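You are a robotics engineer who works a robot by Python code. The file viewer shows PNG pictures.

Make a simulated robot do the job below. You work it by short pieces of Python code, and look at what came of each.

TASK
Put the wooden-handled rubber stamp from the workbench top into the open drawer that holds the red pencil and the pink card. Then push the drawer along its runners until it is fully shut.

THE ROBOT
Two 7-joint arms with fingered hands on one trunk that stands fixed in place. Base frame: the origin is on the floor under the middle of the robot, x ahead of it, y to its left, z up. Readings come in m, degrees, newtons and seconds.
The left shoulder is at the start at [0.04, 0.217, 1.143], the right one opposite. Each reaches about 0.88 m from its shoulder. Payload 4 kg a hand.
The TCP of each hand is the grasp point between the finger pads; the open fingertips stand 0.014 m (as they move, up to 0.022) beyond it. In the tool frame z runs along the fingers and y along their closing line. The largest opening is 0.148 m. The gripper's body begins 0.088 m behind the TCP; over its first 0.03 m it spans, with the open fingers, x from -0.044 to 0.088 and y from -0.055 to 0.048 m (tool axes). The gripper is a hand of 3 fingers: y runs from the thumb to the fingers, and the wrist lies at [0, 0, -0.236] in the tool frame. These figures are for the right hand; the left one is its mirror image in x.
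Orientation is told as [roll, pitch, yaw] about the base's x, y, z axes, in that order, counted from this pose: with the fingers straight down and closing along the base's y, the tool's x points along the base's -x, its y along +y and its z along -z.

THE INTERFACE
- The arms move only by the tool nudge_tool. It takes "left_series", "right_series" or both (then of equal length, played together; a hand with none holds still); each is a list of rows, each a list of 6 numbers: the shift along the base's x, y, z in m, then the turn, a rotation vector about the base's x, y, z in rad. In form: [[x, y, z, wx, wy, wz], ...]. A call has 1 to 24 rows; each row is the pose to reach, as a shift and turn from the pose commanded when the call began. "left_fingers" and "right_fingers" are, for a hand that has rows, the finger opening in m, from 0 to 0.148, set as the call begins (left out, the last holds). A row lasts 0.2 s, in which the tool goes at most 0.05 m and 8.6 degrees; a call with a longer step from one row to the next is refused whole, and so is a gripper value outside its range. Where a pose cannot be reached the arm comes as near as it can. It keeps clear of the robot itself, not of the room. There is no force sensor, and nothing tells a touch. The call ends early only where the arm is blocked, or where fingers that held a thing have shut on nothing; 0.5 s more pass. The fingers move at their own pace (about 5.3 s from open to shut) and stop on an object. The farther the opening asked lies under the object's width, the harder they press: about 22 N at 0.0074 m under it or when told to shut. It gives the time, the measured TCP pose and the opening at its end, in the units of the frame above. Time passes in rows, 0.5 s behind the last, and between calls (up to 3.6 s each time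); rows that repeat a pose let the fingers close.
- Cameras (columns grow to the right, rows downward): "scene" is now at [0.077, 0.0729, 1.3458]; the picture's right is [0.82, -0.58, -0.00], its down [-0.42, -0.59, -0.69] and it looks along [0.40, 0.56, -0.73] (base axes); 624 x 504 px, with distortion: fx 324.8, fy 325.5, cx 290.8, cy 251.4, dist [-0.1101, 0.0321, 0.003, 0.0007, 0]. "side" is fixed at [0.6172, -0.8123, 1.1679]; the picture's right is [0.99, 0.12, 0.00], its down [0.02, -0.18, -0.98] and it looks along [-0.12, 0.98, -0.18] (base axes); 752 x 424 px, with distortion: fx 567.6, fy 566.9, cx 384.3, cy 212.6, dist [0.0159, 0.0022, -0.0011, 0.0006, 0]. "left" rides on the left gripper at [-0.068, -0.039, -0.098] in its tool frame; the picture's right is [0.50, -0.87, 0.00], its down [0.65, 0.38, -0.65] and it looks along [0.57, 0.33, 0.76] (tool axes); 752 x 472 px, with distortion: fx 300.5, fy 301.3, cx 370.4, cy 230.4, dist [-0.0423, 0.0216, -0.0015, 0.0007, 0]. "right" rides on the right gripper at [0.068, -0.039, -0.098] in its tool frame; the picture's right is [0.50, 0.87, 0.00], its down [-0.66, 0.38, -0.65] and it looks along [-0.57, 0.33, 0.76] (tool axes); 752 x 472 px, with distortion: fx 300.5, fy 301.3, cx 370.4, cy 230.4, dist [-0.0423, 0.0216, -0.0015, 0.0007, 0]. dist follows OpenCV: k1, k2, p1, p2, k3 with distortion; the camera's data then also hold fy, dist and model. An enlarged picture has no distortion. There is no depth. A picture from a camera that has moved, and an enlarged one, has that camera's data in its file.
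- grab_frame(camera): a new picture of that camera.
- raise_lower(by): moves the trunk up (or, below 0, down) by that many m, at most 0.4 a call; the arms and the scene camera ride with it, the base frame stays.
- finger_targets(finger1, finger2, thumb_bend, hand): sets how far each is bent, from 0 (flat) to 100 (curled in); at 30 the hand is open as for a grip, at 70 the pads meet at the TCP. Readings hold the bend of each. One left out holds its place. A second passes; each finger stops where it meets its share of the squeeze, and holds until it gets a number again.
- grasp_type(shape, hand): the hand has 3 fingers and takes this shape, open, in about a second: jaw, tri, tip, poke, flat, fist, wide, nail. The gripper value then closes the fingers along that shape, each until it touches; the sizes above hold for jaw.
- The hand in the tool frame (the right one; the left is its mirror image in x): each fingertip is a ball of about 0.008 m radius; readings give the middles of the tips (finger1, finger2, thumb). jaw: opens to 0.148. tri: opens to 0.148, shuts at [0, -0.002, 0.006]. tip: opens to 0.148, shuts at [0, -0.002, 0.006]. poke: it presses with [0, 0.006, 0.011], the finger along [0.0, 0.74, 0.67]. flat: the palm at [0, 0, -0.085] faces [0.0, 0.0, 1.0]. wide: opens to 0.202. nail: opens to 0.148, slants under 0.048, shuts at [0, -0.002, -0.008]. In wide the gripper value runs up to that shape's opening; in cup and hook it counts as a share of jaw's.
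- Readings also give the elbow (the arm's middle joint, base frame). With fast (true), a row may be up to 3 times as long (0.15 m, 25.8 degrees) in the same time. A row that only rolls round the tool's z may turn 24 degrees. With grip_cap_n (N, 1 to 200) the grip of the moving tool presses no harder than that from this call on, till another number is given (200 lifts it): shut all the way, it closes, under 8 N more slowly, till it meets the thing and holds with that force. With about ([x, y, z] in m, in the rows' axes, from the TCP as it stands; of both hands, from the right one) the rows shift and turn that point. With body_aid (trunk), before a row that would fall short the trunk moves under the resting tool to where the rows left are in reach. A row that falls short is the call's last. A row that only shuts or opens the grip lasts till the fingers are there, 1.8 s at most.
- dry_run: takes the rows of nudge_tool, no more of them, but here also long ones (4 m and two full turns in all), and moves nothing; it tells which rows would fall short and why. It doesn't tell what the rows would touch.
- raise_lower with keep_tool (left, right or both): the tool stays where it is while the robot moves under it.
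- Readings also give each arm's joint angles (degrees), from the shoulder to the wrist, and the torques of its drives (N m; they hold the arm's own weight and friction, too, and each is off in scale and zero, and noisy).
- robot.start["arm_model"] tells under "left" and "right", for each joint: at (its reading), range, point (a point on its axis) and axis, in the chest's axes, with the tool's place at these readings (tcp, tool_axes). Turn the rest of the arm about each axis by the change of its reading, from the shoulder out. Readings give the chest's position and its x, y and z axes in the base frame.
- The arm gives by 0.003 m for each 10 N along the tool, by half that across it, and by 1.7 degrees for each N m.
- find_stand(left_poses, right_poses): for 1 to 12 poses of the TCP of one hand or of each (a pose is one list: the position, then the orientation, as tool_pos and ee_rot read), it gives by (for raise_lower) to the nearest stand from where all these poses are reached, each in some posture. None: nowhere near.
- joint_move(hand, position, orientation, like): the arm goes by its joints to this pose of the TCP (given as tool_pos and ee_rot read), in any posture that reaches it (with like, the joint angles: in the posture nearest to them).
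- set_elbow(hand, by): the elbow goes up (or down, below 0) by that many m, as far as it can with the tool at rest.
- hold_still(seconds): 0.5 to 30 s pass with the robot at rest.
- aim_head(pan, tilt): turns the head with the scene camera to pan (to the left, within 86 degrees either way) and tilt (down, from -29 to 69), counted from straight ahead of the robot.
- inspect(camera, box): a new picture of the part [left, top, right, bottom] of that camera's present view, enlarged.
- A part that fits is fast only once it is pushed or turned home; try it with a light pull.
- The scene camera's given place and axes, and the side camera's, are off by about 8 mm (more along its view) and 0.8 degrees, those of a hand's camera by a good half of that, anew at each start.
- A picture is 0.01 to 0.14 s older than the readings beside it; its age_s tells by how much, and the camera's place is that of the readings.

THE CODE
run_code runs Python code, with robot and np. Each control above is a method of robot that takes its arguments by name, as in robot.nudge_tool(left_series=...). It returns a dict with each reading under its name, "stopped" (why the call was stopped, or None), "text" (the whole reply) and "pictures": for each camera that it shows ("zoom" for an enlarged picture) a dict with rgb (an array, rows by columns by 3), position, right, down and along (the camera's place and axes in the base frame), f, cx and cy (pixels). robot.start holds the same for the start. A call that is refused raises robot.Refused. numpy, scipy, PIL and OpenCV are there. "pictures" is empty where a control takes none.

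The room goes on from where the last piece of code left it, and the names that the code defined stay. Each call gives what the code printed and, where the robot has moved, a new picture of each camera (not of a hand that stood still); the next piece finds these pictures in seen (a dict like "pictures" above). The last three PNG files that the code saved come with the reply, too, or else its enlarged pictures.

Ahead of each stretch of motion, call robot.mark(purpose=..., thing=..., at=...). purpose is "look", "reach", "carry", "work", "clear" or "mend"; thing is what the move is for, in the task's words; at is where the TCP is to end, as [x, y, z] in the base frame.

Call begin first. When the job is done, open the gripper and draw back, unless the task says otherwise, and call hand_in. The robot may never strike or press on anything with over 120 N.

Request:
begin()

```text
The code runs in /workdir/runs/start0.
time_s: 0.0
left_tool_pos: [0.4274, 0.4587, 1.1348]
left_ee_rot: [0.0, 0.1, 0.0]
left_width: 0.148
left_shape: jaw
left_bend: [30.0, 30.0, 30.0]
left_fingertips: [[-0.0702, 0.0411, 0.0057], [0.0711, 0.0413, 0.0061], [0.0004, -0.0821, 0.0063]]
left_joint angles: [114.9, -8.5, 80.7, 88.4, -68.6, -128.6, 51.3]
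left_joint torques: [17.46, -0.55, -4.43, -3.05, 0.12, -0.01, -0.14]
left_elbow: [0.3695, 0.1908, 1.3007]
right_tool_pos: [0.4476, 0.0706, 1.1384]
right_ee_rot: [-0.1, 0.1, -0.1]
right_width: 0.1474
right_shape: jaw
right_bend: [30.0, 30.0, 30.0]
right_fingertips: [[0.0711, 0.0416, 0.0052], [-0.0715, 0.041, 0.0063], [-0.0002, -0.0816, 0.0057]]
right_joint angles: [122.0, 0.8, -92.9, 76.4, -97.6, 116.9, 127.1]
right_joint torques: [19.31, 3.28, 4.61, -1.86, -0.17, 0.13, -0.07]
right_elbow: [0.3504, -0.1919, 1.3362]
trunk travel left (down, up): [-0.313, 0.192]
chest position: [0.0049, 0.0019, 1.1417]
chest axes: [[1.0, 0.0, -0.0047], [0.0, 1.0, -0.0012], [0.0047, 0.0012, 1.0]]
head pan, tilt: [54.6, 46.4]
at 0 s; pictures: scene, right, left, side
```

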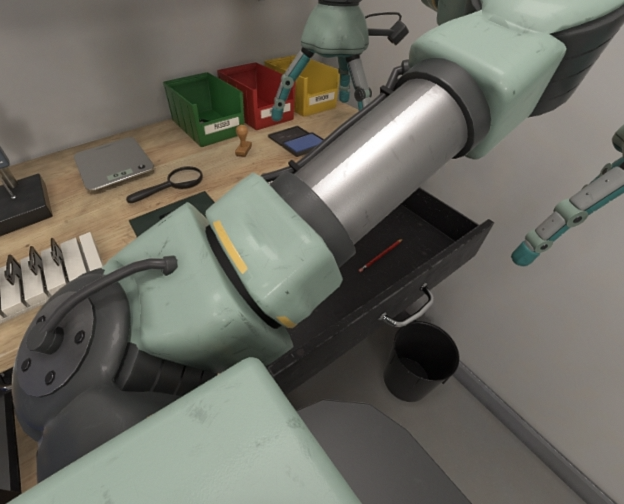

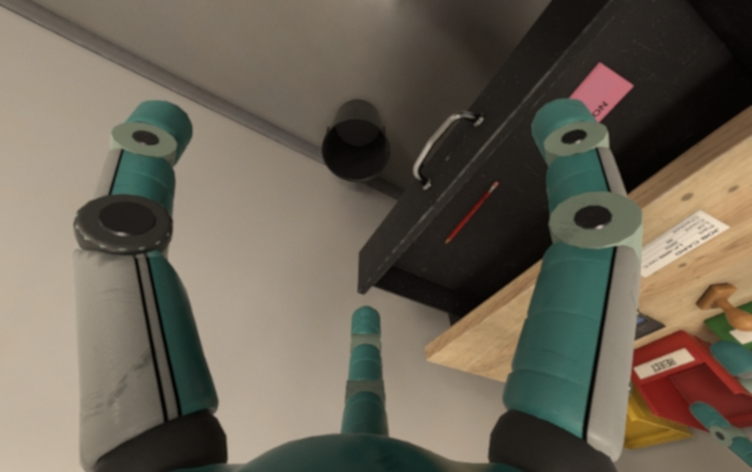

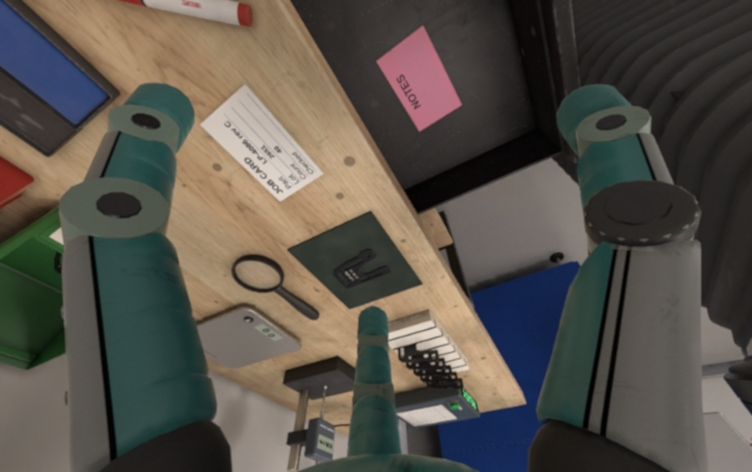

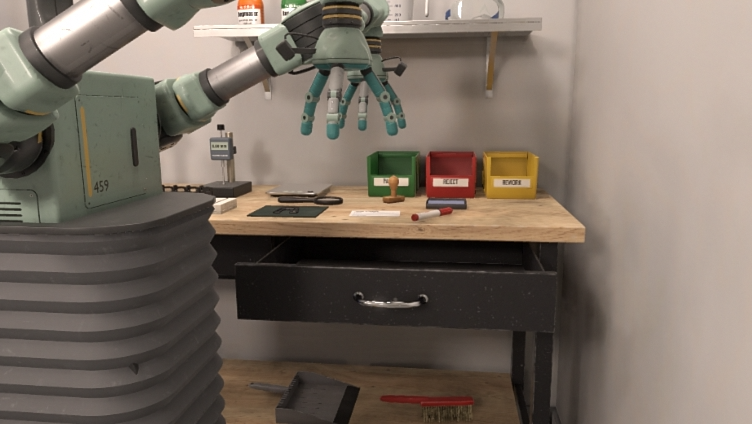

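```python
import cv2, json
from PIL import Image
S=robot.start
print(S.keys())
for k,p in S['pictures'].items():
    print(k,{kk:(np.round(v,4).tolist() if not isinstance(v,str) else v) for kk,v in p.items() if kk!='rgb'})
print(json.dumps(S['arm_model'],default=lambda o:np.asarray(o).tolist()))
z1=robot.inspect(camera='scene',box=[200,105,290,175])
z2=robot.inspect(camera='side',box=[340,150,460,230])
z3=robot.inspect(camera='right',box=[640,240,752,350])
for z in (z1,z2,z3):
    p=z['pictures']['zoom']; print({kk:(np.round(v,4).tolist() if not isinstance(v,str) else v) for kk,v in p.items() if kk!='rgb'},p['rgb'].shape)
```

```text
dict_keys(['stopped', 'text', 'time_s', 'left_tool_pos', 'left_ee_rot', 'left_width', 'left_shape', 'left_bend', 'left_fingertips', 'left_joint angles', 'left_joint torques', 'left_elbow', 'right_tool_pos', 'right_ee_rot', 'right_width', 'right_shape', 'right_bend', 'right_fingertips', 'right_joint angles', 'right_joint torques', 'right_elbow', 'trunk travel left (down, up)', 'chest position', 'chest axes', 'head pan, tilt', 'pictures', 'arm_model'])
scene {'position': [0.077, 0.0729, 1.3458], 'right': [0.8153, -0.579, -0.0031], 'down': [-0.4223, -0.5908, -0.6875], 'along': [0.3962, 0.5618, -0.7262], 'f': 324.8, 'cx': 290.8, 'cy': 251.4, 'fy': 325.5, 'dist': [-0.1101, 0.0321, 0.003, 0.0007, 0.0], 'model': 'radial', 'age_s': 0.049}
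right {'position': [0.3782, 0.0311, 1.2343], 'right': [-0.4974, 0.8675, -0.0004], 'down': [0.6569, 0.3769, 0.6531], 'along': [0.5667, 0.3246, -0.7573], 'f': 300.5, 'cx': 370.4, 'cy': 230.4, 'fy': 301.3, 'dist': [-0.0423, 0.0216, -0.0015, 0.0007, 0.0], 'model': 'radial', 'age_s': 0.04}
left {'position': [0.4956, 0.419, 1.2328], 'right': [-0.5008, -0.8656, 0.001], 'down': [-0.654, 0.3792, 0.6546], 'along': [-0.5669, 0.3271, -0.756], 'f': 300.5, 'cx': 370.4, 'cy': 230.4, 'fy': 301.3, 'dist': [-0.0423, 0.0216, -0.0015, 0.0007, 0.0], 'model': 'radial', 'age_s': 0.034}
side {'position': [0.6172, -0.8123, 1.1679], 'right': [0.9925, 0.1224, 0.0], 'down': [0.0219, -0.1773, -0.9839], 'along': [-0.1204, 0.9765, -0.1786], 'f': 567.6, 'cx': 384.3, 'cy': 212.6, 'fy': 566.9, 'dist': [0.0159, 0.0022, -0.0011, 0.0006, 0.0], 'model': 'radial', 'age_s': 0.026}
{"left": {"at": [114.94, -8.51, 80.73, 88.39, -68.6, -128.59, 51.33], "range": [[-66.0, 170.0], [-23.0, 147.0], [-147.0, 147.0], [2.0, 144.0], [-164.0, 164.0], [-164.0, 164.0], [-172.0, 172.0]], "point": [[0.0347, 0.1451, 0.0012], [0.0347, 0.2152, 0.0012], [0.1327, 0.1989, 0.0474], [0.3634, 0.1903, 0.1613], [0.3981, 0.2713, 0.1934], [0.4149, 0.4548, 0.2351], [0.4153, 0.4549, 0.1801]], "axis": [[0.0, -1.0, -0.0012], [-0.4259, -0.0011, 0.9048], [-0.8948, 0.1485, -0.421], [-0.4419, -0.1603, 0.8826], [-0.0888, -0.9713, -0.2209], [0.5356, -0.6783, 0.503], [-0.0086, -0.0026, 1.0]], "slides": [false, false, false, false, false, false, false], "tcp": [0.4169, 0.4554, -0.0005], "tool_axes": [[-1.0, 0.0016, -0.0086], [0.0016, 1.0, 0.0026], [0.0086, 0.0026, -1.0]]}, "right": {"at": [122.03, 0.82, -92.9, 76.36, -97.64, 116.88, 127.11], "range": [[-66.0, 170.0], [-23.0, 147.0], [-147.0, 147.0], [2.0, 144.0], [-164.0, 164.0], [-164.0, 164.0], [-172.0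, 172.0]], "point": [[0.0347, -0.1478, 0.0008], [0.0347, -0.2179, 0.0007], [0.1273, -0.2195, 0.0593], [0.3445, -0.1933, 0.1948], [0.39, -0.1149, 0.2189], [0.4348, 0.0678, 0.2365], [0.4353, 0.0679, 0.1815]], "axis": [[0.0, -1.0, -0.0012], [0.5343, 0.001, -0.8453], [0.8452, -0.0149, 0.5342], [-0.533, 0.0495, 0.8447], [0.2372, 0.967, 0.093], [-0.517, 0.6925, -0.5031], [0.0086, 0.0022, -1.0]], "slides": [false, false, false, false, false, false, false], "tcp": [0.4369, 0.0683, 0.0008], "tool_axes": [[-1.0, 0.0016, -0.0086], [0.0016, 1.0, 0.0022], [0.0086, 0.0022, -1.0]]}}
{'position': [0.077, 0.0729, 1.3458], 'right': [0.8153, -0.579, -0.0031], 'down': [-0.4223, -0.5908, -0.6875], 'along': [0.3962, 0.5618, -0.7262], 'f': 2174.5, 'cx': 629.5, 'cy': 1015.7, 'age_s': 0.049} (503, 624, 3)
{'position': [0.6172, -0.8123, 1.1679], 'right': [0.9925, 0.1224, 0.0], 'down': [0.0219, -0.1773, -0.9839], 'along': [-0.1204, 0.9765, -0.1786], 'f': 2981.2, 'cx': 293.4, 'cy': 329.1, 'age_s': 0.026} (421, 752, 3)
{'position': [0.3782, 0.0311, 1.2343], 'right': [-0.4974, 0.8675, -0.0004], 'down': [0.6569, 0.3769, 0.6531], 'along': [0.5667, 0.3246, -0.7573], 'f': 1264.0, 'cx': -912.9, 'cy': -42.8, 'age_s': 0.04} (472, 752, 3)
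at 0 s; pictures: 002_zoom.png, 003_zoom.png, 004_zoom.png
```

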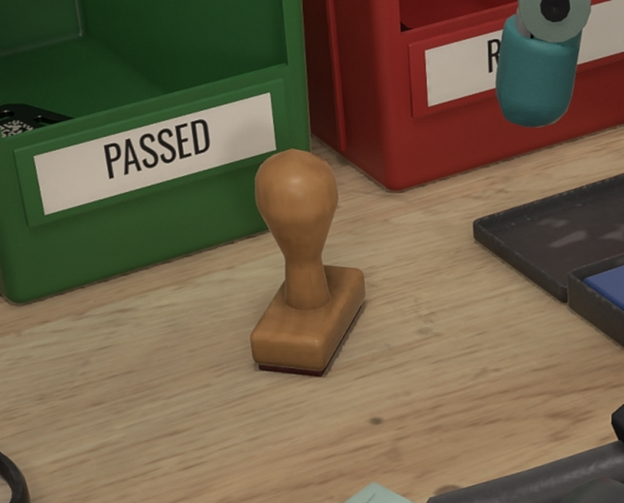

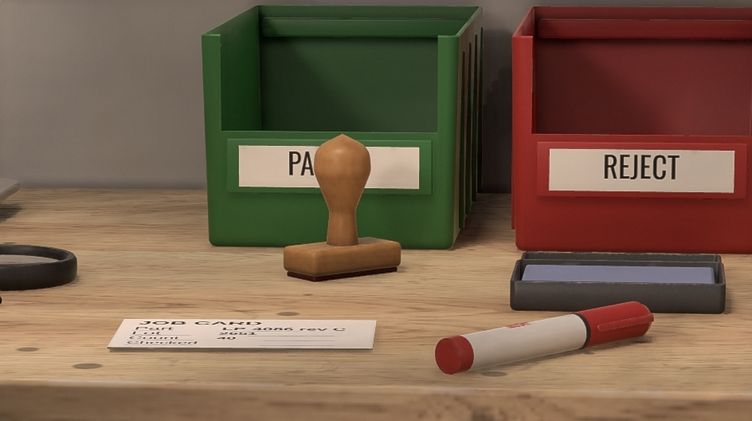

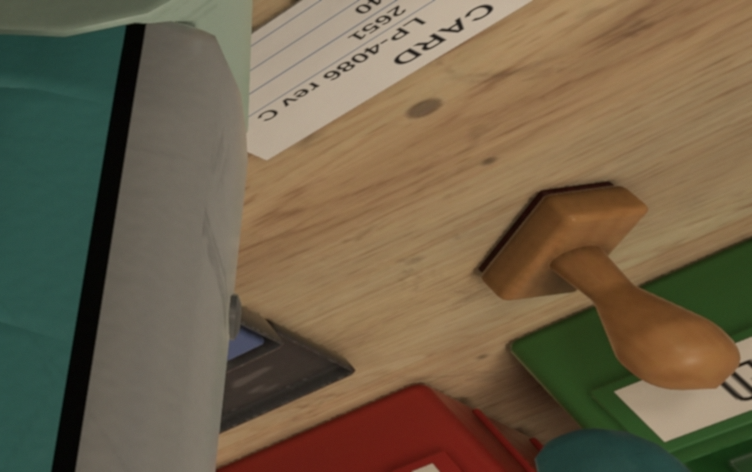

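```python
def ray(p,uv):
    fx=p['f']; fy=p.get('fy',fx)
    if 'dist' in p and p['dist'] is not None:
        K=np.array([[fx,0,p['cx']],[0,fy,p['cy']],[0,0,1.]])
        n=cv2.undistortPointsIter(np.array([[uv]],float),K,np.array(p['dist'],float),None,None,(3,100,1e-9))[0,0]
    else:
        n=np.array([(uv[0]-p['cx'])/fx,(uv[1]-p['cy'])/fy])
    d=n[0]*np.array(p['right'])+n[1]*np.array(p['down'])+np.array(p['along'])
    return np.array(p['position'],float),d/np.linalg.norm(d)
def tri(*obs):
    A=np.zeros((3,3));b=np.zeros(3);rs=[]
    for p,uv in obs:
        o,d=ray(p,uv);M=np.eye(3)-np.outer(d,d);A+=M;b+=M@o;rs.append((o,M))
    x=np.linalg.solve(A,b)
    return np.round(x,4),[round(float(np.linalg.norm(M@(x-o))),4) for o,M in rs]
def onz(p,uv,z,ax=2):
    o,d=ray(p,uv);return np.round(o+d*(z-o[ax])/d[ax],4)
def proj(p,X):
    v=np.array(X,float)-np.array(p['position'])
    c=np.array([v@np.array(p['right']),v@np.array(p['down']),v@np.array(p['along'])])
    fx=p['f']; fy=p.get('fy',fx)
    K=np.array([[fx,0,p['cx']],[0,fy,p['cy']],[0,0,1.]])
    return cv2.projectPoints(c[None],np.zeros(3),np.zeros(3),K,np.array(p.get('dist',[0]*5),float))[0][0,0]
Z1,Z2,Z3=[z['pictures']['zoom'] for z in (z1,z2,z3)]
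P=S['pictures']
print('knob',tri((Z1,(296,188)),(Z2,(343,163)),(Z3,(683,345))))
print('knob',tri((Z1,(296,188)),(Z2,(343,163))),tri((Z1,(296,188)),(Z3,(683,345))))
print('neck base',tri((Z1,(308,297)),(Z2,(342,243)),(Z3,(574,263))))
print('card corner',tri((P['left'],(246,84)),(Z2,(373,349))))
print('card corner far',tri((P['left'],(201,124)),(Z2,(376,320)),(Z3,(267,159))))
print('bench corner',tri((P['right'],(426,357)),(P['side'],(585,227))))
print('drawer front top right corner',tri((P['right'],(361,293)),(P['side'],(557,274)),(P['scene'],(492,221))))
print('pencil ends',tri((P['right'],(446,243)),(P['scene'],(403,239))),tri((P['right'],(498,182)),(P['scene'],(359,271))))
z4=robot.inspect(camera='side',box=[220,210,600,350])
z5=robot.inspect(camera='scene',box=[270,170,510,400])
z6=robot.inspect(camera='right',box=[340,0,752,330])
Z4,Z5,Z6=[z['pictures']['zoom'] for z in (z4,z5,z6)]
```

```text
knob (array([0.4445, 0.807 , 0.9581]), [0.0053, 0.0069, 0.0068])
knob (array([0.442 , 0.808 , 0.9608]), [0.0051, 0.0051]) (array([0.4513, 0.8316, 0.9437]), [0.0, 0.0])
neck base (array([0.4459, 0.8071, 0.9141]), [0.0075, 0.0066, 0.0088])
card corner (array([0.4848, 0.5717, 0.906 ]), [0.0002, 0.0002])
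card corner far (array([0.4811, 0.6427, 0.9051]), [0.003, 0.0029, 0.0054])
bench corner (array([0.9084, 0.4844, 0.9027]), [0.0057, 0.0057])
drawer front top right corner (array([0.8121, 0.2598, 0.8546]), [0.0038, 0.0065, 0.0101])
pencil ends (array([0.7029, 0.4176, 0.7227]), [0.0047, 0.0047]) (array([0.5254, 0.4085, 0.7151]), [0.0038, 0.0038])
at 0 s; pictures: 005_zoom.png, 006_zoom.png, 007_zoom.png
```

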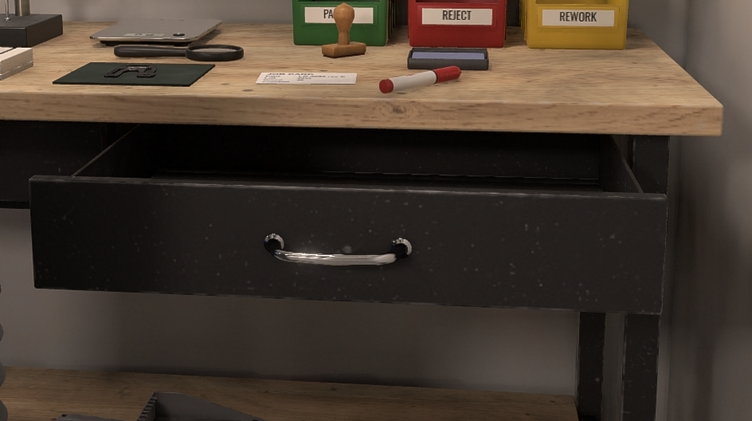

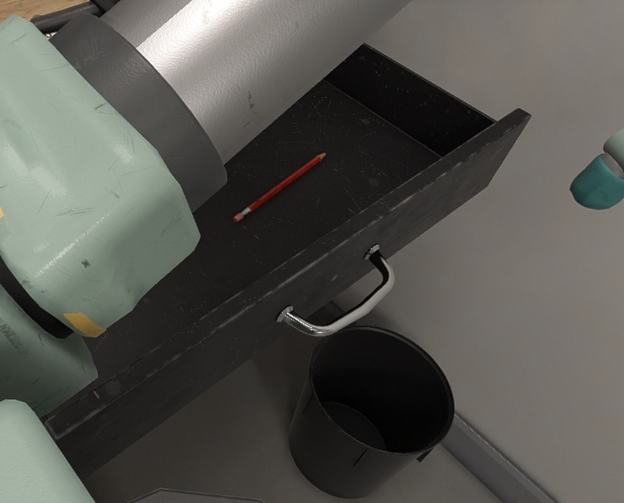

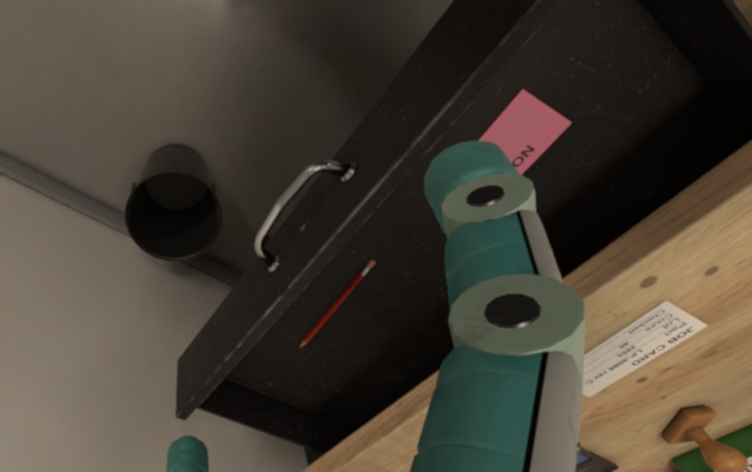

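```python
Z7=robot.inspect(camera='left',box=[180,0,480,210])['pictures']['zoom']
Z8=robot.inspect(camera='left',box=[180,190,460,380])['pictures']['zoom']
Z9=robot.inspect(camera='scene',box=[60,110,240,250])['pictures']['zoom']
```

```text
at 0 s; pictures: 008_zoom.png, 009_zoom.png, 010_zoom.png
```

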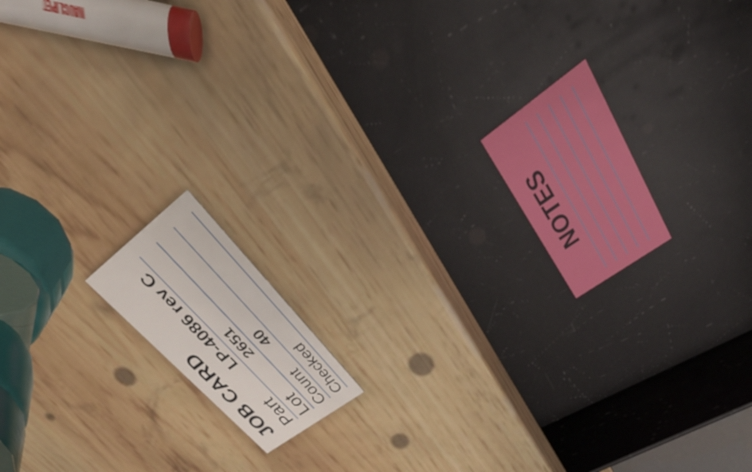

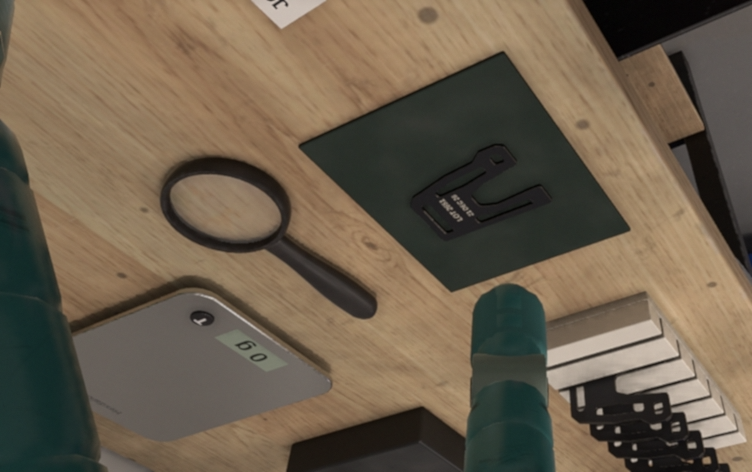

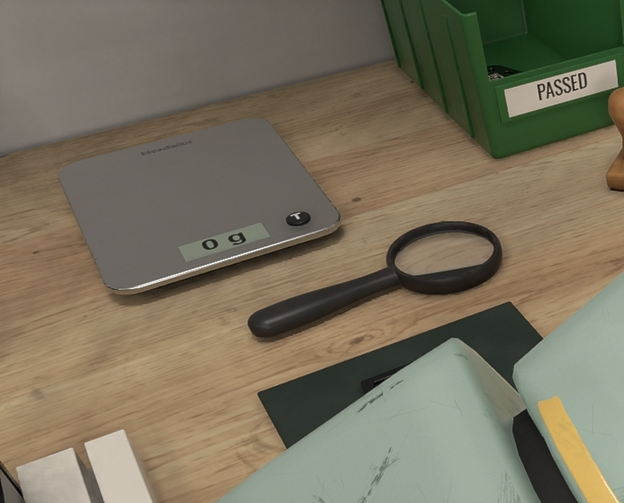

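```python
Z10=robot.inspect(camera='side',box=[230,170,410,250])['pictures']['zoom']
Z11=robot.inspect(camera='right',box=[590,150,752,290])['pictures']['zoom']
Z12=robot.inspect(camera='left',box=[380,0,640,240])['pictures']['zoom']
```

```text
at 0 s; pictures: 011_zoom.png, 012_zoom.png, 013_zoom.png
```

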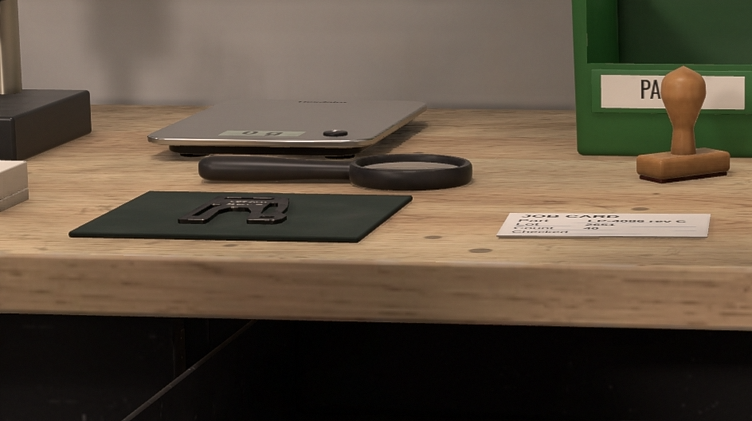

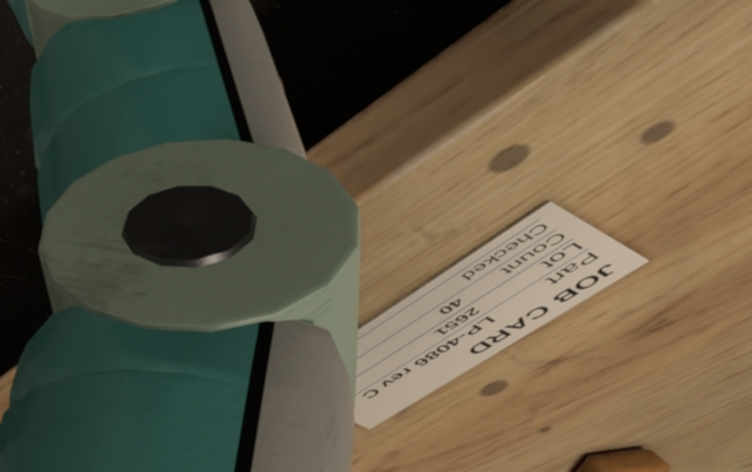

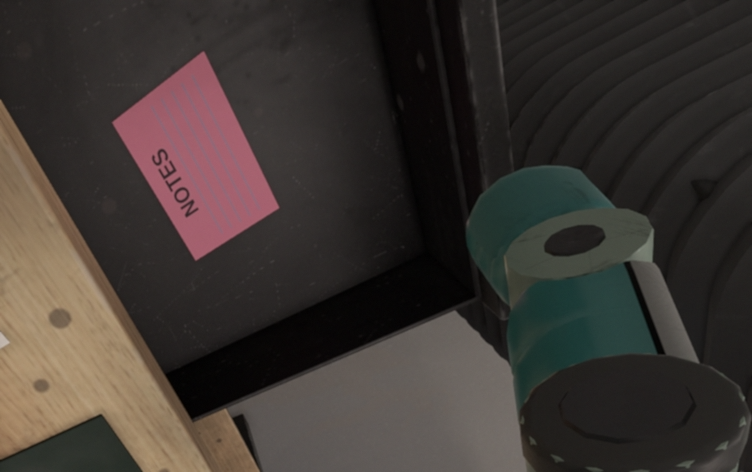

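```python
from scipy.optimize import least_squares
from scipy.spatial.transform import Rotation as Rot
cam_of={}
for n,l in dict(scene=[Z1,Z5,Z9,P['scene']],side=[Z2,Z4,Z10,P['side']],right=[Z3,Z6,Z11,P['right']],left=[Z7,Z8,Z12,P['left']]).items():
    for p in l: p['cam']=n
L={
'card_nr':[(Z7,(188,191)),(Z2,(373,349)),(Z10,(708,236.5))],
'card_fr':[(Z7,(86,280)),(Z2,(376,320)),(Z3,(267,159)),(Z11,(370,428)),(Z10,(710.5,213.5))],
'card_nl':[(Z7,(363,392)),(Z2,(107,348)),(Z11,(550,202)),(Z10,(497,236))],
'card_fl':[(Z7,(267,453)),(Z2,(124,319)),(Z11,(648,260)),(Z10,(510,213))],
'knot1':[(Z7,(421,364)),(Z11,(509,158)),(Z10,(480,250)),(Z2,(87,366))],
'knot2':[(Z7,(400,441)),(Z11,(657,132)),(Z10,(434,237)),(Z2,(28,349))],
'knot3':[(Z7,(125,376)),(Z11,(494,388)),(Z3,(424,108))],
'knot4':[(Z7,(50,417)),(Z11,(545,429)),(Z3,(489,160)),(Z1,(375,421))],
'knot5':[(Z8,(122,275)),(Z9,(356,199))],
'mat_fr':[(Z8,(300,146)),(Z9,(510,302)),(Z10,(412,196))],
'mat_fl':[(Z8,(451,291)),(Z9,(258,393)),(Z10,(150,191.5))],
'mat_nr':[(Z8,(504,52)),(Z10,(358,238))],
'mat_nl':[(Z8,(630,229)),(Z10,(68,233))],
'scaleT':[(Z8,(202,319)),(Z9,(298,217)),(Z10,(335,131))],
'knob':[(Z1,(296,188)),(Z2,(343,163)),(Z3,(683,345))],
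'pink1':[(Z7,(672,237)),(Z6,(523,89))],
'pink2':[(Z7,(577,298)),(Z6,(572,122))],
'pen_tip':[(Z5,(326,154)),(Z6,(300,347))],
'pen_end':[(Z5,(235,220)),(Z6,(374,262))],
'front_tr':[(Z5,(531,115)),(Z6,(177,416)),(Z4,(667,198))],
'handleL':[(Z5,(285,314)),(Z6,(347,173)),(Z4,(274,243))],
'handleR':[(Z5,(372,251)),(Z6,(273,263)),(Z4,(401,247))],
'bench_c':[(P['right'],(426,358)),(Z4,(722,105))],
}
flat=['card_nr','card_fr','card_nl','card_fl','knot1','knot2','knot3','knot4','knot5','bench_c']
cams=['scene','side','left','right']
sig={'scene':(.006,.6),'side':(.006,.6),'left':(.003,.3),'right':(.003,.3)}
def corr(p,c):
    A=np.array([p['right'],p['down'],p['along']]).T
    A2=A@Rot.from_rotvec(c[3:]).as_matrix()
    q=dict(p);q['position']=np.array(p['position'])+A@c[:3];q['right'],q['down'],q['along']=A2.T
    return q
def BA(L,flat):
    names=list(L)
    x0=np.concatenate([np.zeros(24),[0.9]]+[tri(*L[n])[0] for n in names])
    pre={n:[(p,np.array([p['right'],p['down'],p['along']]),np.array([p['right'],p['down'],p['along']])@ray(p,uv)[1]) for p,uv in L[n]] for n in names}
    def res(x):
        r=[];C={c:x[6*i:6*i+6] for i,c in enumerate(cams)}
        RR={c:Rot.from_rotvec(C[c][3:]).as_matrix() for c in cams}
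        for c in cams: r+=list(C[c][:3]/sig[c][0])+list(np.degrees(C[c][3:])/sig[c][1])
        for i,n in enumerate(names):
            X=x[25+3*i:28+3*i]
            for p,A,d in pre[n]:
                c=p['cam'];v=RR[c].T@(A@(X-np.array(p['position']))-C[c][:3]);v/=np.linalg.norm(v)
                r+=list((v-d)/0.001)
            if n in flat: r.append((X[2]-x[24])/0.0005)
        return np.array(r)
    s=least_squares(res,x0,loss='soft_l1',x_scale=0.01)
    return {c:s.x[6*i:6*i+6] for i,c in enumerate(cams)},s.x[24],{n:s.x[25+3*i:28+3*i] for i,n in enumerate(names)},s
C,zb,X,s=BA(L,flat)
print(s.cost,zb)
for c in cams: print(c,np.round(C[c][:3],4),np.round(np.degrees(C[c][3:]),2))
cc=lambda p:corr(p,C[p['cam']])
for n in X: print(n,np.round(X[n],4),tri(*[(cc(p),uv) for p,uv in L[n]])[1])
```

```text
20.356713872237435 0.8994709833441334
scene [ 0.0027 -0.003   0.003 ] [ 0.35  0.55 -0.48]
side [0.0036 0.002  0.0008] [-0.12 -0.08  0.32]
left [-0.0006 -0.001   0.0005] [ 0.08  0.01 -0.12]
right [ 0.0005 -0.001  -0.0092] [ 0.08 -0.01  0.25]
card_nr [0.4858 0.5754 0.8996] [0.0001, 0.0001, 0.0002]
card_fr [0.4811 0.6507 0.9002] [0.0004, 0.0008, 0.0005, 0.0005, 0.0005]
card_nl [0.359  0.5674 0.8998] [0.0002, 0.0004, 0.0004, 0.0002]
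card_fl [0.3537 0.6431 0.8997] [0.0001, 0.0004, 0.0004, 0.0001]
knot1 [0.3567 0.5294 0.8991] [0.0003, 0.0001, 0.0002, 0.0001]
knot2 [0.3201 0.5679 0.8992] [0.0003, 0.0003, 0.0005, 0.0]
knot3 [0.4334 0.6768 0.8994] [0.0, 0.0001, 0.0001]
knot4 [0.4367 0.7359 0.8993] [0.0004, 0.0001, 0.0001, 0.0003]
knot5 [0.2387 0.9002 0.8993] [0.0002, 0.0002]
mat_fr [0.2797 0.6913 0.9022] [0.0001, 0.0002, 0.0002]
mat_fl [0.1008 0.693  0.9019] [0.0003, 0.0002, 0.0004]
mat_nr [0.2798 0.5432 0.9021] [0.0001, 0.0001]
mat_nl [0.1003 0.5442 0.9017] [0.0, 0.0]
scaleT [0.1853 0.8625 0.9193] [0.0002, 0.0003, 0.0005]
knob [0.4459 0.8021 0.9617] [0.0017, 0.0009, 0.0018]
pink1 [0.2882 0.3727 0.7478] [0.0002, 0.0002]
pink2 [0.2812 0.4488 0.7478] [0.0002, 0.0002]
pen_tip [0.6875 0.4019 0.7505] [0.0006, 0.0006]
pen_end [0.515  0.3888 0.7504] [0.0011, 0.0011]
front_tr [0.815  0.2528 0.8572] [0.0006, 0.0001, 0.0006]
handleL [0.4358 0.2494 0.7993] [0.0002, 0.0002, 0.0001]
handleR [0.5624 0.2482 0.8   ] [0.0014, 0.0012, 0.0003]
bench_c [0.912  0.4892 0.8993] [0.0008, 0.0008]
at 0 s; pictures: none, as the robot has not moved
```

```python
T=lambda *o: tri(*[(cc(p),uv) for p,uv in o])
print('top',T((Z1,(294,150)),(Z2,(343,134)),(Z3,(735,375))))
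print('neck base',T((Z1,(308,297)),(Z2,(342,243)),(Z3,(574,263))))
for nm,uv in dict(a=(259,369),b=(322,376),c=(364,308)).items(): print('rubber',nm,onz(cc(Z1),uv,0.9))
for nm,uv in dict(a=(287,276),b=(315,281),c=(397,271)).items(): print('rubber side',nm,onz(cc(Z2),uv,0.9))
for nm,uv in dict(a=(612,181),b=(541,190),c=(478,270)).items(): print('rubber right',nm,onz(cc(Z3),uv,0.9))
print('profile')
for uv in [(343,134),(314,163),(371,163),(320,185),(366,185),(327,208),(358,208),(328,220),(357,220),(326,243),(359,243),(284,247),(401,243),(284,268),(315,252),(315,275),(315,281)]:
    print(uv,onz(cc(Z2),uv,0.802,1))
print('green bin front bottom',onz(cc(Z1),(20,303),.9),onz(cc(Z1),(270,231),.9),onz(cc(Z3),(508,346),.9))
print('red bin',onz(cc(Z1),(395,191),.9),onz(cc(Z3),(420,384),.9))
print('bin top',onz(cc(Z2),(203,35),.87,1),onz(cc(Z2),(458,37),.87,1),onz(cc(Z2),(330,131),.87,1))
print('pad',onz(cc(Z1),(474,238),.9),onz(cc(Z3),(354,371),.908),onz(cc(Z2),(511,309),.9),onz(cc(Z2),(725,314),.9))
print('front',[onz(cc(Z4),uv,.25,1) for uv in [(30,180),(35,288),(667,198),(661,313)]])
print('bench edge',[onz(cc(Z4),uv,.49,1) for uv in [(722,105),(721,135),(0,121),(0,92),(140,125),(612,135)]])
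print('bench edge L',[onz(cc(Z7),uv,.9) for uv in [(285,0),(565,470)]])
print('handle',T((Z5,(315,331)),(Z6,(322,167)),(Z4,(285,256))),T((Z5,(388,283)),(Z6,(260,245)),(Z4,(385,259))))
print('drawer inner corner',onz(cc(Z12),(428,254),.747),onz(cc(Z12),(168,373),.747))
Z13=robot.inspect(camera='side',box=[490,215,600,340])['pictures']['zoom'];Z13['cam']='side'
Z14=robot.inspect(camera='side',box=[205,215,335,325])['pictures']['zoom'];Z14['cam']='side'
Z15=robot.inspect(camera='right',box=[350,230,530,370])['pictures']['zoom'];Z15['cam']='right'
def bright(p,fn,g=0.5):
    Image.fromarray((255*(p['rgb']/255.)**g).astype(np.uint8)).save(fn)
bright(Z13,'a.png');bright(Z14,'b.png');bright(Z15,'c.png')
```

```text
top (array([0.4449, 0.8013, 0.977 ]), [0.0024, 0.0027, 0.0047])
neck base (array([0.4481, 0.804 , 0.9167]), [0.0001, 0.002, 0.002])
rubber a [0.4178 0.7932 0.9   ]
rubber b [0.4356 0.7745 0.9   ]
rubber c [0.4768 0.8117 0.9   ]
rubber side a [0.4183 0.7839 0.9   ]
rubber side b [0.4355 0.7688 0.9   ]
rubber side c [0.4767 0.806  0.9   ]
rubber right a [0.4179 0.7939 0.9   ]
rubber right b [0.4357 0.7746 0.9   ]
rubber right c [0.4781 0.815  0.9   ]
profile
(343, 134) [0.4474 0.802  0.9761]
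(314, 163) [0.4313 0.802  0.96  ]
(371, 163) [0.4627 0.802  0.9603]
(320, 185) [0.4346 0.802  0.9479]
(366, 185) [0.46   0.802  0.9482]
(327, 208) [0.4384 0.802  0.9352]
(358, 208) [0.4555 0.802  0.9354]
(328, 220) [0.4389 0.802  0.9285]
(357, 220) [0.455  0.802  0.9287]
(326, 243) [0.4378 0.802  0.9157]
(359, 243) [0.4561 0.802  0.916 ]
(284, 247) [0.4145 0.802  0.9132]
(401, 243) [0.4792 0.802  0.9163]
(284, 268) [0.4144 0.802  0.9014]
(315, 252) [0.4317 0.802  0.9106]
(315, 275) [0.4316 0.802  0.8978]
(315, 281) [0.4316 0.802  0.8944]
green bin front bottom [0.3623 0.8951 0.9   ] [0.4775 0.8924 0.9   ] [0.5028 0.8972 0.9   ]
red bin [0.5416 0.8943 0.9   ] [0.542  0.8974 0.9   ]
bin top [0.36   0.87   1.0241] [0.5054 0.87   1.0236] [0.4326 0.87   0.9698]
pad [0.5469 0.8374 0.9   ] [0.5476 0.8361 0.908 ] [0.5454 0.6914 0.9   ] [0.6536 0.6866 0.9   ]
front [array([0.1848, 0.25  , 0.8571]), array([0.1838, 0.25  , 0.7414]), array([0.8142, 0.25  , 0.8575]), array([0.814 , 0.25  , 0.7421])]
bench edge [array([0.9135, 0.49  , 0.8995]), array([0.9143, 0.49  , 0.8644]), array([0.0517, 0.49  , 0.8619]), array([0.0539, 0.49  , 0.8986]), array([0.23  , 0.49  , 0.8608]), array([0.7925, 0.49  , 0.8615])]
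bench edge L [array([0.5177, 0.4903, 0.9   ]), array([0.2511, 0.4907, 0.9   ])]
handle (array([0.4478, 0.2234, 0.795 ]), [0.0018, 0.0033, 0.003]) (array([0.5489, 0.2181, 0.7979]), [0.0026, 0.0025, 0.0002])
drawer inner corner [0.1874 0.2759 0.747 ] [0.1896 0.5196 0.747 ]
at 0 s; pictures: a.png, b.png, c.png
```

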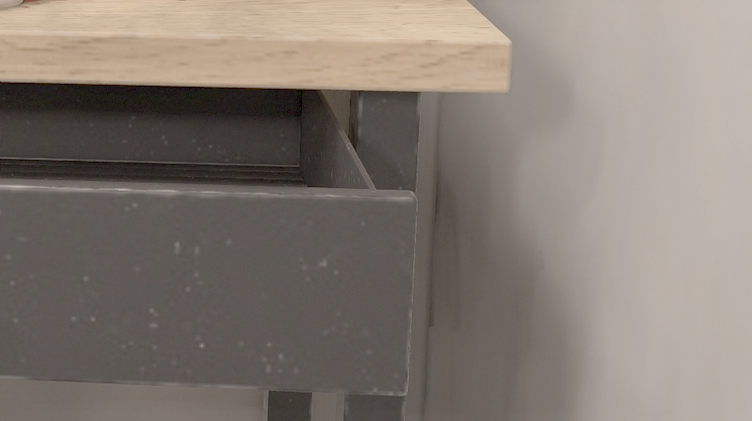

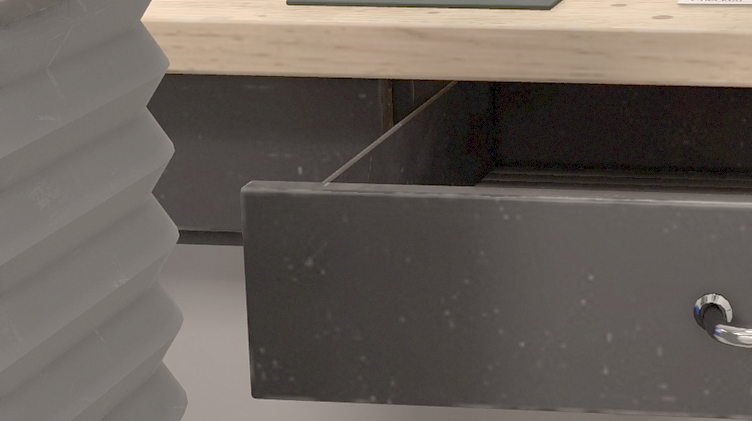

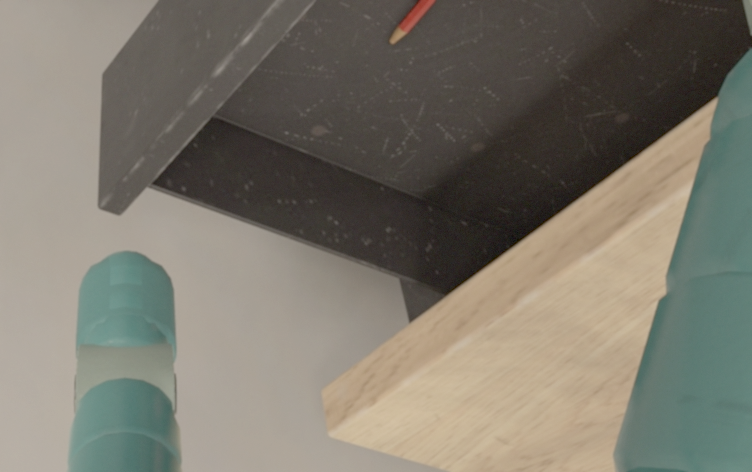

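```python
print('pink',[onz(cc(Z7),uv,.748) for uv in [(586,59),(481,141),(577,298),(672,237)]])
print('neighbour bottom edge',onz(cc(Z14),(210,231),.742),onz(cc(Z14),(210,245),.742))
print('panel thickness',onz(cc(Z15),(100,208),.857),onz(cc(Z15),(119,214),.857))
R0=np.diag([-1.,1,-1])
def Rof(rpy): return Rot.from_euler('xyz',rpy,degrees=True).as_matrix()@R0
def rpy_of(R): return Rot.from_matrix(R@R0.T).as_euler('xyz',degrees=True)
def ori(t,az,yaw=0):
    a=np.radians(az);ax=np.array([np.sin(a),-np.cos(a),0])
    return Rot.from_rotvec(ax*np.radians(t)).as_matrix()@Rot.from_euler('z',yaw,degrees=True).as_matrix()@R0
def row(p0,Ra,p,R): return list(map(float,np.r_[np.array(p)-p0,Rot.from_matrix(R@Ra.T).as_rotvec()]))
pc=np.array(S['left_tool_pos']);Rc=Rof(S['left_ee_rot'])
knob=np.array([0.4475,0.803,0.960])
for t in (15,20,24,28,32):
    R=ori(t,55,25);d=R[:,2]
    r=robot.dry_run(left_series=[row(pc,Rc,knob-0.08*d,R),row(pc,Rc,knob,R)])
    print(t,np.round(d,2),r['text'])
print(r.keys())
```

```text
pink [array([0.415 , 0.3838, 0.748 ]), array([0.4083, 0.4602, 0.748 ]), array([0.2811, 0.4488, 0.748 ]), array([0.2884, 0.3727, 0.748 ])]
neighbour bottom edge [0.0388 0.5448 0.742 ] [0.0515 0.5139 0.742 ]
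panel thickness [0.8175 0.2532 0.857 ] [0.817  0.2664 0.857 ]
15 [ 0.15  0.21 -0.97] left hand would fall short: row 2 (row 2: the arm is stretched; short by 0.029 m and 0.0 degrees; no clear posture reaches the last pose from here; it does with the tool turned by [14.0, -5.0, 1.0] degrees about the base axes; with body_aid the robot looks for a place from which the rows are in reach)
left fingertips at the last pose, as now bent (base frame): [[0.493, 0.867, 0.978], [0.366, 0.811, 0.946], [0.483, 0.729, 0.946]]
20 [ 0.2   0.28 -0.94] every row is in reach
left fingertips at the last pose, as now bent (base frame): [[0.492, 0.866, 0.985], [0.367, 0.812, 0.943], [0.483, 0.731, 0.943]]
24 [ 0.23  0.33 -0.91] every row is in reach
left fingertips at the last pose, as now bent (base frame): [[0.491, 0.864, 0.99], [0.368, 0.813, 0.94], [0.484, 0.732, 0.94]]
28 [ 0.27  0.38 -0.88] every row is in reach
left fingertips at the last pose, as now bent (base frame): [[0.489, 0.863, 0.996], [0.369, 0.815, 0.938], [0.485, 0.733, 0.938]]
32 [ 0.3   0.43 -0.85] every row is in reach
left fingertips at the last pose, as now bent (base frame): [[0.488, 0.861, 1.001], [0.37, 0.816, 0.936], [0.486, 0.735, 0.935]]
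dict_keys(['stopped', 'text', 'every row is in reach', 'left fingertips at the last pose, as now bent (base frame)', 'pictures'])
at 0 s; pictures: scene, side
```

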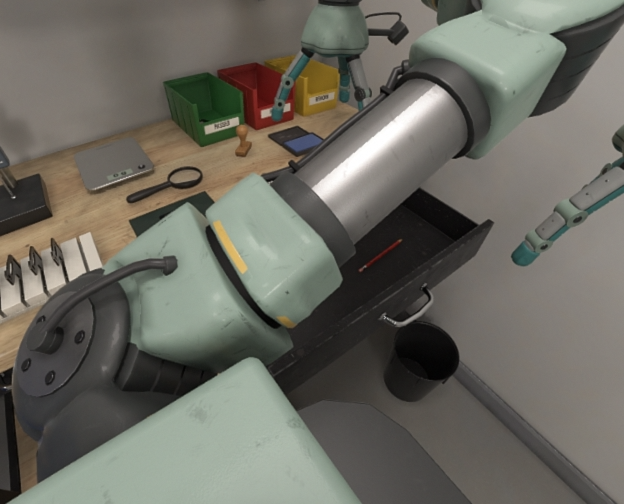

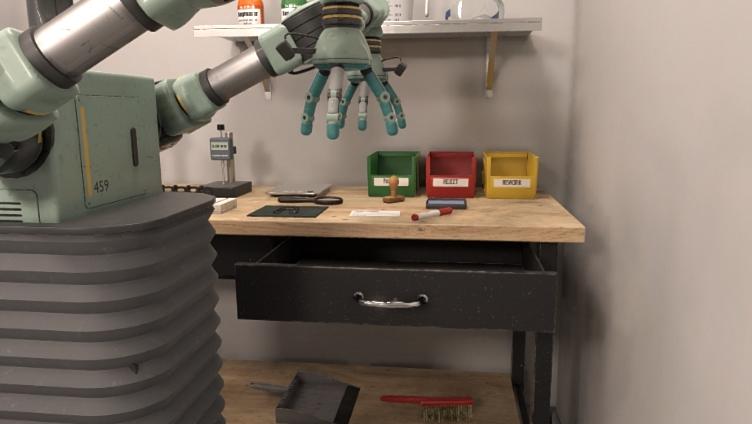

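```python
AM=S['arm_model']
def fk(q,st,hand='left'):
    m=AM[hand];R=np.eye(3);t=np.zeros(3);pts=[];axs=[]
    for i in range(7):
        p=np.array(m['point'][i]);a=np.array(m['axis'][i]);a=a/np.linalg.norm(a)
        pts.append(R@p+t);axs.append(R@a)
        Ri=Rot.from_rotvec(a*np.radians(q[i]-m['at'][i])).as_matrix()
        t=t+R@(p-Ri@p);R=R@Ri
    A=np.array(st['chest axes']).T;c=np.array(st['chest position'])
    return A@(R@np.array(m['tcp'])+t)+c,A@R@np.array(m['tool_axes']).T,np.array(pts)@A.T+c,np.array(axs)@A.T
def jac(q,st,hand='left'):
    p,R,pts,axs=fk(q,st,hand)
    return np.vstack([np.cross(axs,p-pts).T,axs.T])
def ik(q,st,p,R,hand='left'):
    q=np.array(q,float);rg=np.array(AM[hand]['range'])
    for _ in range(30):
        pp,RR,_,_=fk(q,st,hand);e=np.r_[p-pp,Rot.from_matrix(R@RR.T).as_rotvec()]
        if np.linalg.norm(e)<1e-4:break
        J=jac(q,st,hand);q=np.clip(q+np.degrees(J.T@np.linalg.solve(J@J.T+1e-4*np.eye(6),e)),rg[:,0],rg[:,1])
    return q,np.linalg.norm(e)
def sim(q,st,keys,n=12,hand='left'):
    p0,Ra,_,_=fk(q,st,hand)
    for p,R in keys:
        p=np.array(p,float);w=Rot.from_matrix(R@Ra.T).as_rotvec()
        for s in np.linspace(0,1,n)[1:]:
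            q,e=ik(q,st,p0+s*(p-p0),Rot.from_rotvec(s*w).as_matrix()@Ra,hand)
        pts=fk(q,st,hand)[2]
        print(np.round(p,3),'q',np.round(q),'elb',np.round(pts[3],3),'wr',np.round(pts[5],3),round(e,4))
        p0,Ra=p,R
    return q
q0=S['left_joint angles'];print(fk(q0,S)[0])
Rg=ori(25,55,25);d=Rg[:,2]
Rp=ori(60,75,45)
keys=[(knob-0.08*d,Rg),(knob,Rg),(knob+[0,-.02,.07],Rg),([.46,.4,1.02],Rg),([.462,.395,.807],Rg),([.45,.37,.9],Rg),([.61,.18,.9],Rp),([.62,.21,.79],Rp),([.62,.5,.79],Rp)]
sim(q0,S,keys)
r=robot.dry_run(left_series=[row(pc,Rc,p,R) for p,R in keys]);print(r['text'])
```

```text
[0.42164052 0.45741832 1.13853321]
[0.428 0.775 1.033] q [100.  29.  79.  59. -52. -94.  53.] elb [0.339 0.42  1.199] wr [0.371 0.694 1.246] 0.0
[0.448 0.803 0.96 ] q [ 91.  35.  84.  47. -50. -86.  57.] elb [0.321 0.452 1.152] wr [0.39  0.721 1.174] 0.0
[0.448 0.783 1.03 ] q [ 99.  31.  79.  51. -53. -93.  58.] elb [0.331 0.432 1.197] wr [0.39  0.701 1.244] 0.0001
[0.46 0.4  1.02] q [  82.  -23.   60.  119.  -42. -117.   68.] elb [0.384 0.098 1.106] wr [0.392 0.346 1.235] 0.0949
[0.462 0.395 0.807] q [  41.  -23.   48.  116.   -8. -118.   90.] elb [0.282 0.096 0.896] wr [0.405 0.313 1.021] 0.0
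[0.45 0.37 0.9 ] q [  49.  -23.   40.  124.   -5. -140.   98.] elb [0.313 0.092 0.933] wr [0.393 0.289 1.114] 0.0034
[0.61 0.18 0.9 ] q [  47.  -23.   -2.   63.  -35. -125.  172.] elb [0.305 0.073 0.934] wr [0.565 0.006 1.011] 0.0601
[0.62 0.21 0.79] q [  45.  -23.   15.   49.  -57. -101.  172.] elb [0.298 0.081 0.921] wr [0.575 0.045 0.901] 0.0907
[0.62 0.5  0.79] q [ 40.   1.  17.  62. -38. -83. 148.] elb [0.298 0.233 0.883] wr [0.567 0.303 0.908] 0.0
left hand would fall short: row 5, 6, 7, 8, 9 (row 5: the arm would meet the other arm; short by 0.053 m and 0.0 degrees; another posture of the arm reaches the last pose; with body_aid the robot looks for a place from which the rows are in reach)
left fingertips at the last pose, as now bent (base frame): [[0.631, 0.543, 0.86], [0.546, 0.502, 0.754], [0.683, 0.465, 0.754]]
at 0 s; pictures: scene, side
```

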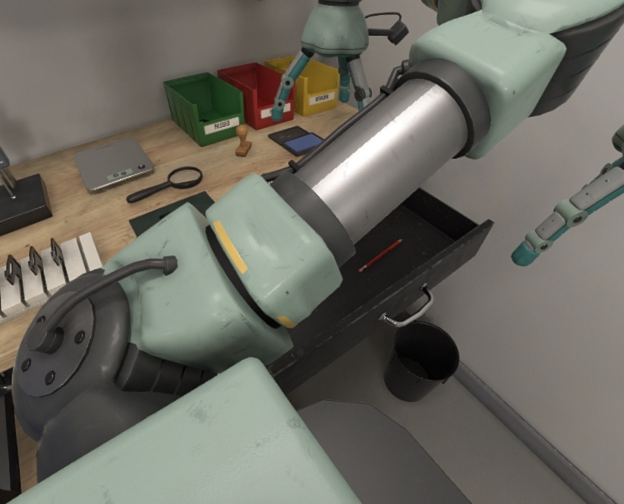

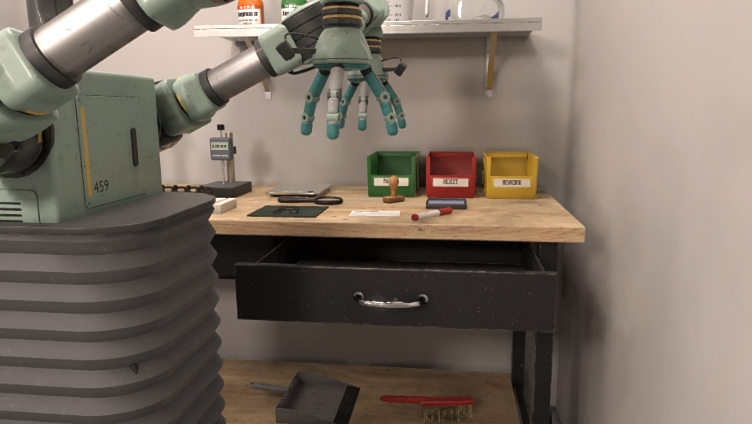

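```python
def manifold(q,st,p,R,hand='left',step=4,n=160,every=6):
    rg=np.array(AM[hand]['range']);out=[]
    def solve(q):
        for _ in range(40):
            pp,RR,_,_=fk(q,st,hand);e=np.r_[p-pp,Rot.from_matrix(R@RR.T).as_rotvec()]
            if np.linalg.norm(e)<1e-5:break
            J=jac(q,st,hand);q=q+np.degrees(J.T@np.linalg.solve(J@J.T+1e-5*np.eye(6),e))
        return q
    q=solve(np.array(q,float))
    for sg in (-1,1):
        qq=q.copy();v0=None;o=[]
        for i in range(n):
            v=np.linalg.svd(jac(qq,st,hand))[2][-1]
            if v0 is None: v=v*np.sign(v[2])*sg
            elif v@v0<0: v=-v
            v0=v;qq=solve(qq+step*v)
            if i%every==0:o.append(qq.copy())
        out+= o[::-1] if sg<0 else o
    for qq in out:
        if np.all(qq>rg[:,0]) and np.all(qq<rg[:,1]): print('  ',np.round(qq).astype(int),np.round(fk(qq,st,hand)[2][3],3))
print('start');manifold(q0,S,pc,Rc,n=80)
print('grasp');manifold([91,35,84,47,-50,-86,57],S,knob,Rg,n=80)
print('over');manifold([82,-23,60,119,-42,-117,68],S,np.array([.46,.42,.99]),Rg,n=80)
print('place');manifold([41,-23,48,116,-8,-118,90],S,np.array([.462,.395,.807]),Rg,n=80)
```

```text
start
   [ 104   -5   65   87  -35 -158   70] [0.393 0.214 1.241]
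   [ 108   -6   71   87  -51 -144   60] [0.386 0.204 1.263]
   [ 113   -8   80   87  -66 -131   53] [0.373 0.196 1.293]
   [ 116   -8   83   87  -71 -126   52] [0.367 0.194 1.305]
   [ 123   -8   94   87  -86 -113   49] [0.346 0.193 1.342]
   [ 132   -7  106   87 -100 -101   50] [0.319 0.201 1.379]
   [ 140   -4  119   87 -116  -91   54] [0.288 0.22  1.412]
   [ 147    1  131   87 -131  -84   61] [0.255 0.249 1.437]
   [ 153    8  142   87 -146  -79   71] [0.224 0.286 1.452]
grasp
   [ 115   73 -125   47  112  -76  110] [0.162 0.56  1.181]
   [ 104   75 -105   47  106  -82  112] [0.161 0.562 1.165]
   [ 93  75 -86  47 100 -87 113] [0.162 0.562 1.15 ]
   [ 81  74 -66  47  94 -92 113] [0.165 0.562 1.135]
   [ 71  72 -47  47  88 -97 113] [0.17  0.559 1.119]
   [  63   69  -27   47   79 -103  113] [0.18  0.553 1.1  ]
   [  59   64   -8   47   68 -109  110] [0.197 0.542 1.081]
   [  59   57    9   47   54 -114  105] [0.22  0.527 1.068]
   [  62   51   24   47   38 -116   98] [0.245 0.51  1.063]
   [  66   46   37   47   21 -114   90] [0.269 0.493 1.068]
   [  71   42   48   47    4 -110   81] [0.289 0.479 1.08 ]
   [  77   39   59   47  -13 -104   72] [0.305 0.466 1.098]
   [ 84  37  71  47 -30 -96  64] [0.315 0.457 1.121]
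   [ 90  35  82  47 -47 -88  58] [0.321 0.452 1.147]
   [ 92  35  85  47 -53 -85  56] [0.321 0.451 1.156]
   [ 99  35  97  47 -71 -76  52] [0.318 0.452 1.184]
   [106  36 108  47 -89 -67  51] [0.309 0.457 1.209]
   [ 112   39  119   47 -107  -59   52] [0.295 0.465 1.23 ]
   [ 118   41  130   47 -127  -53   56] [0.278 0.476 1.245]
   [ 122   45  140   47 -146  -50   63] [0.259 0.488 1.254]
over
   [  63  -14   40  118    2 -158  104] [0.37  0.151 0.999]
   [  66  -17   45  118  -12 -145   91] [0.373 0.132 1.017]
   [  71  -21   52  118  -25 -131   78] [0.376 0.111 1.044]
   [127 -22 126 118 -87 -43  36] [0.329 0.105 1.337]
   [134 -15 137 118 -99 -29  37] [0.31  0.14  1.377]
   [ 139   -9  145  118 -115  -18   45] [0.295 0.174 1.402]
place
   [  26    0   19  116   45 -160  150] [0.224 0.227 0.826]
   [  28   -5   24  116   31 -151  135] [0.234 0.197 0.832]
   [  31  -11   30  116   18 -141  120] [0.246 0.165 0.845]
   [  35  -16   38  116    5 -131  106] [0.261 0.132 0.864]
   [  40  -22   47  116   -6 -120   92] [0.279 0.101 0.89 ]
   [106 -19 138 116 -45 -34   5] [0.384 0.115 1.216]
   [111 -13 146 116 -37 -25 -12] [0.385 0.149 1.246]
at 0 s; pictures: none, as the robot has not moved
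```

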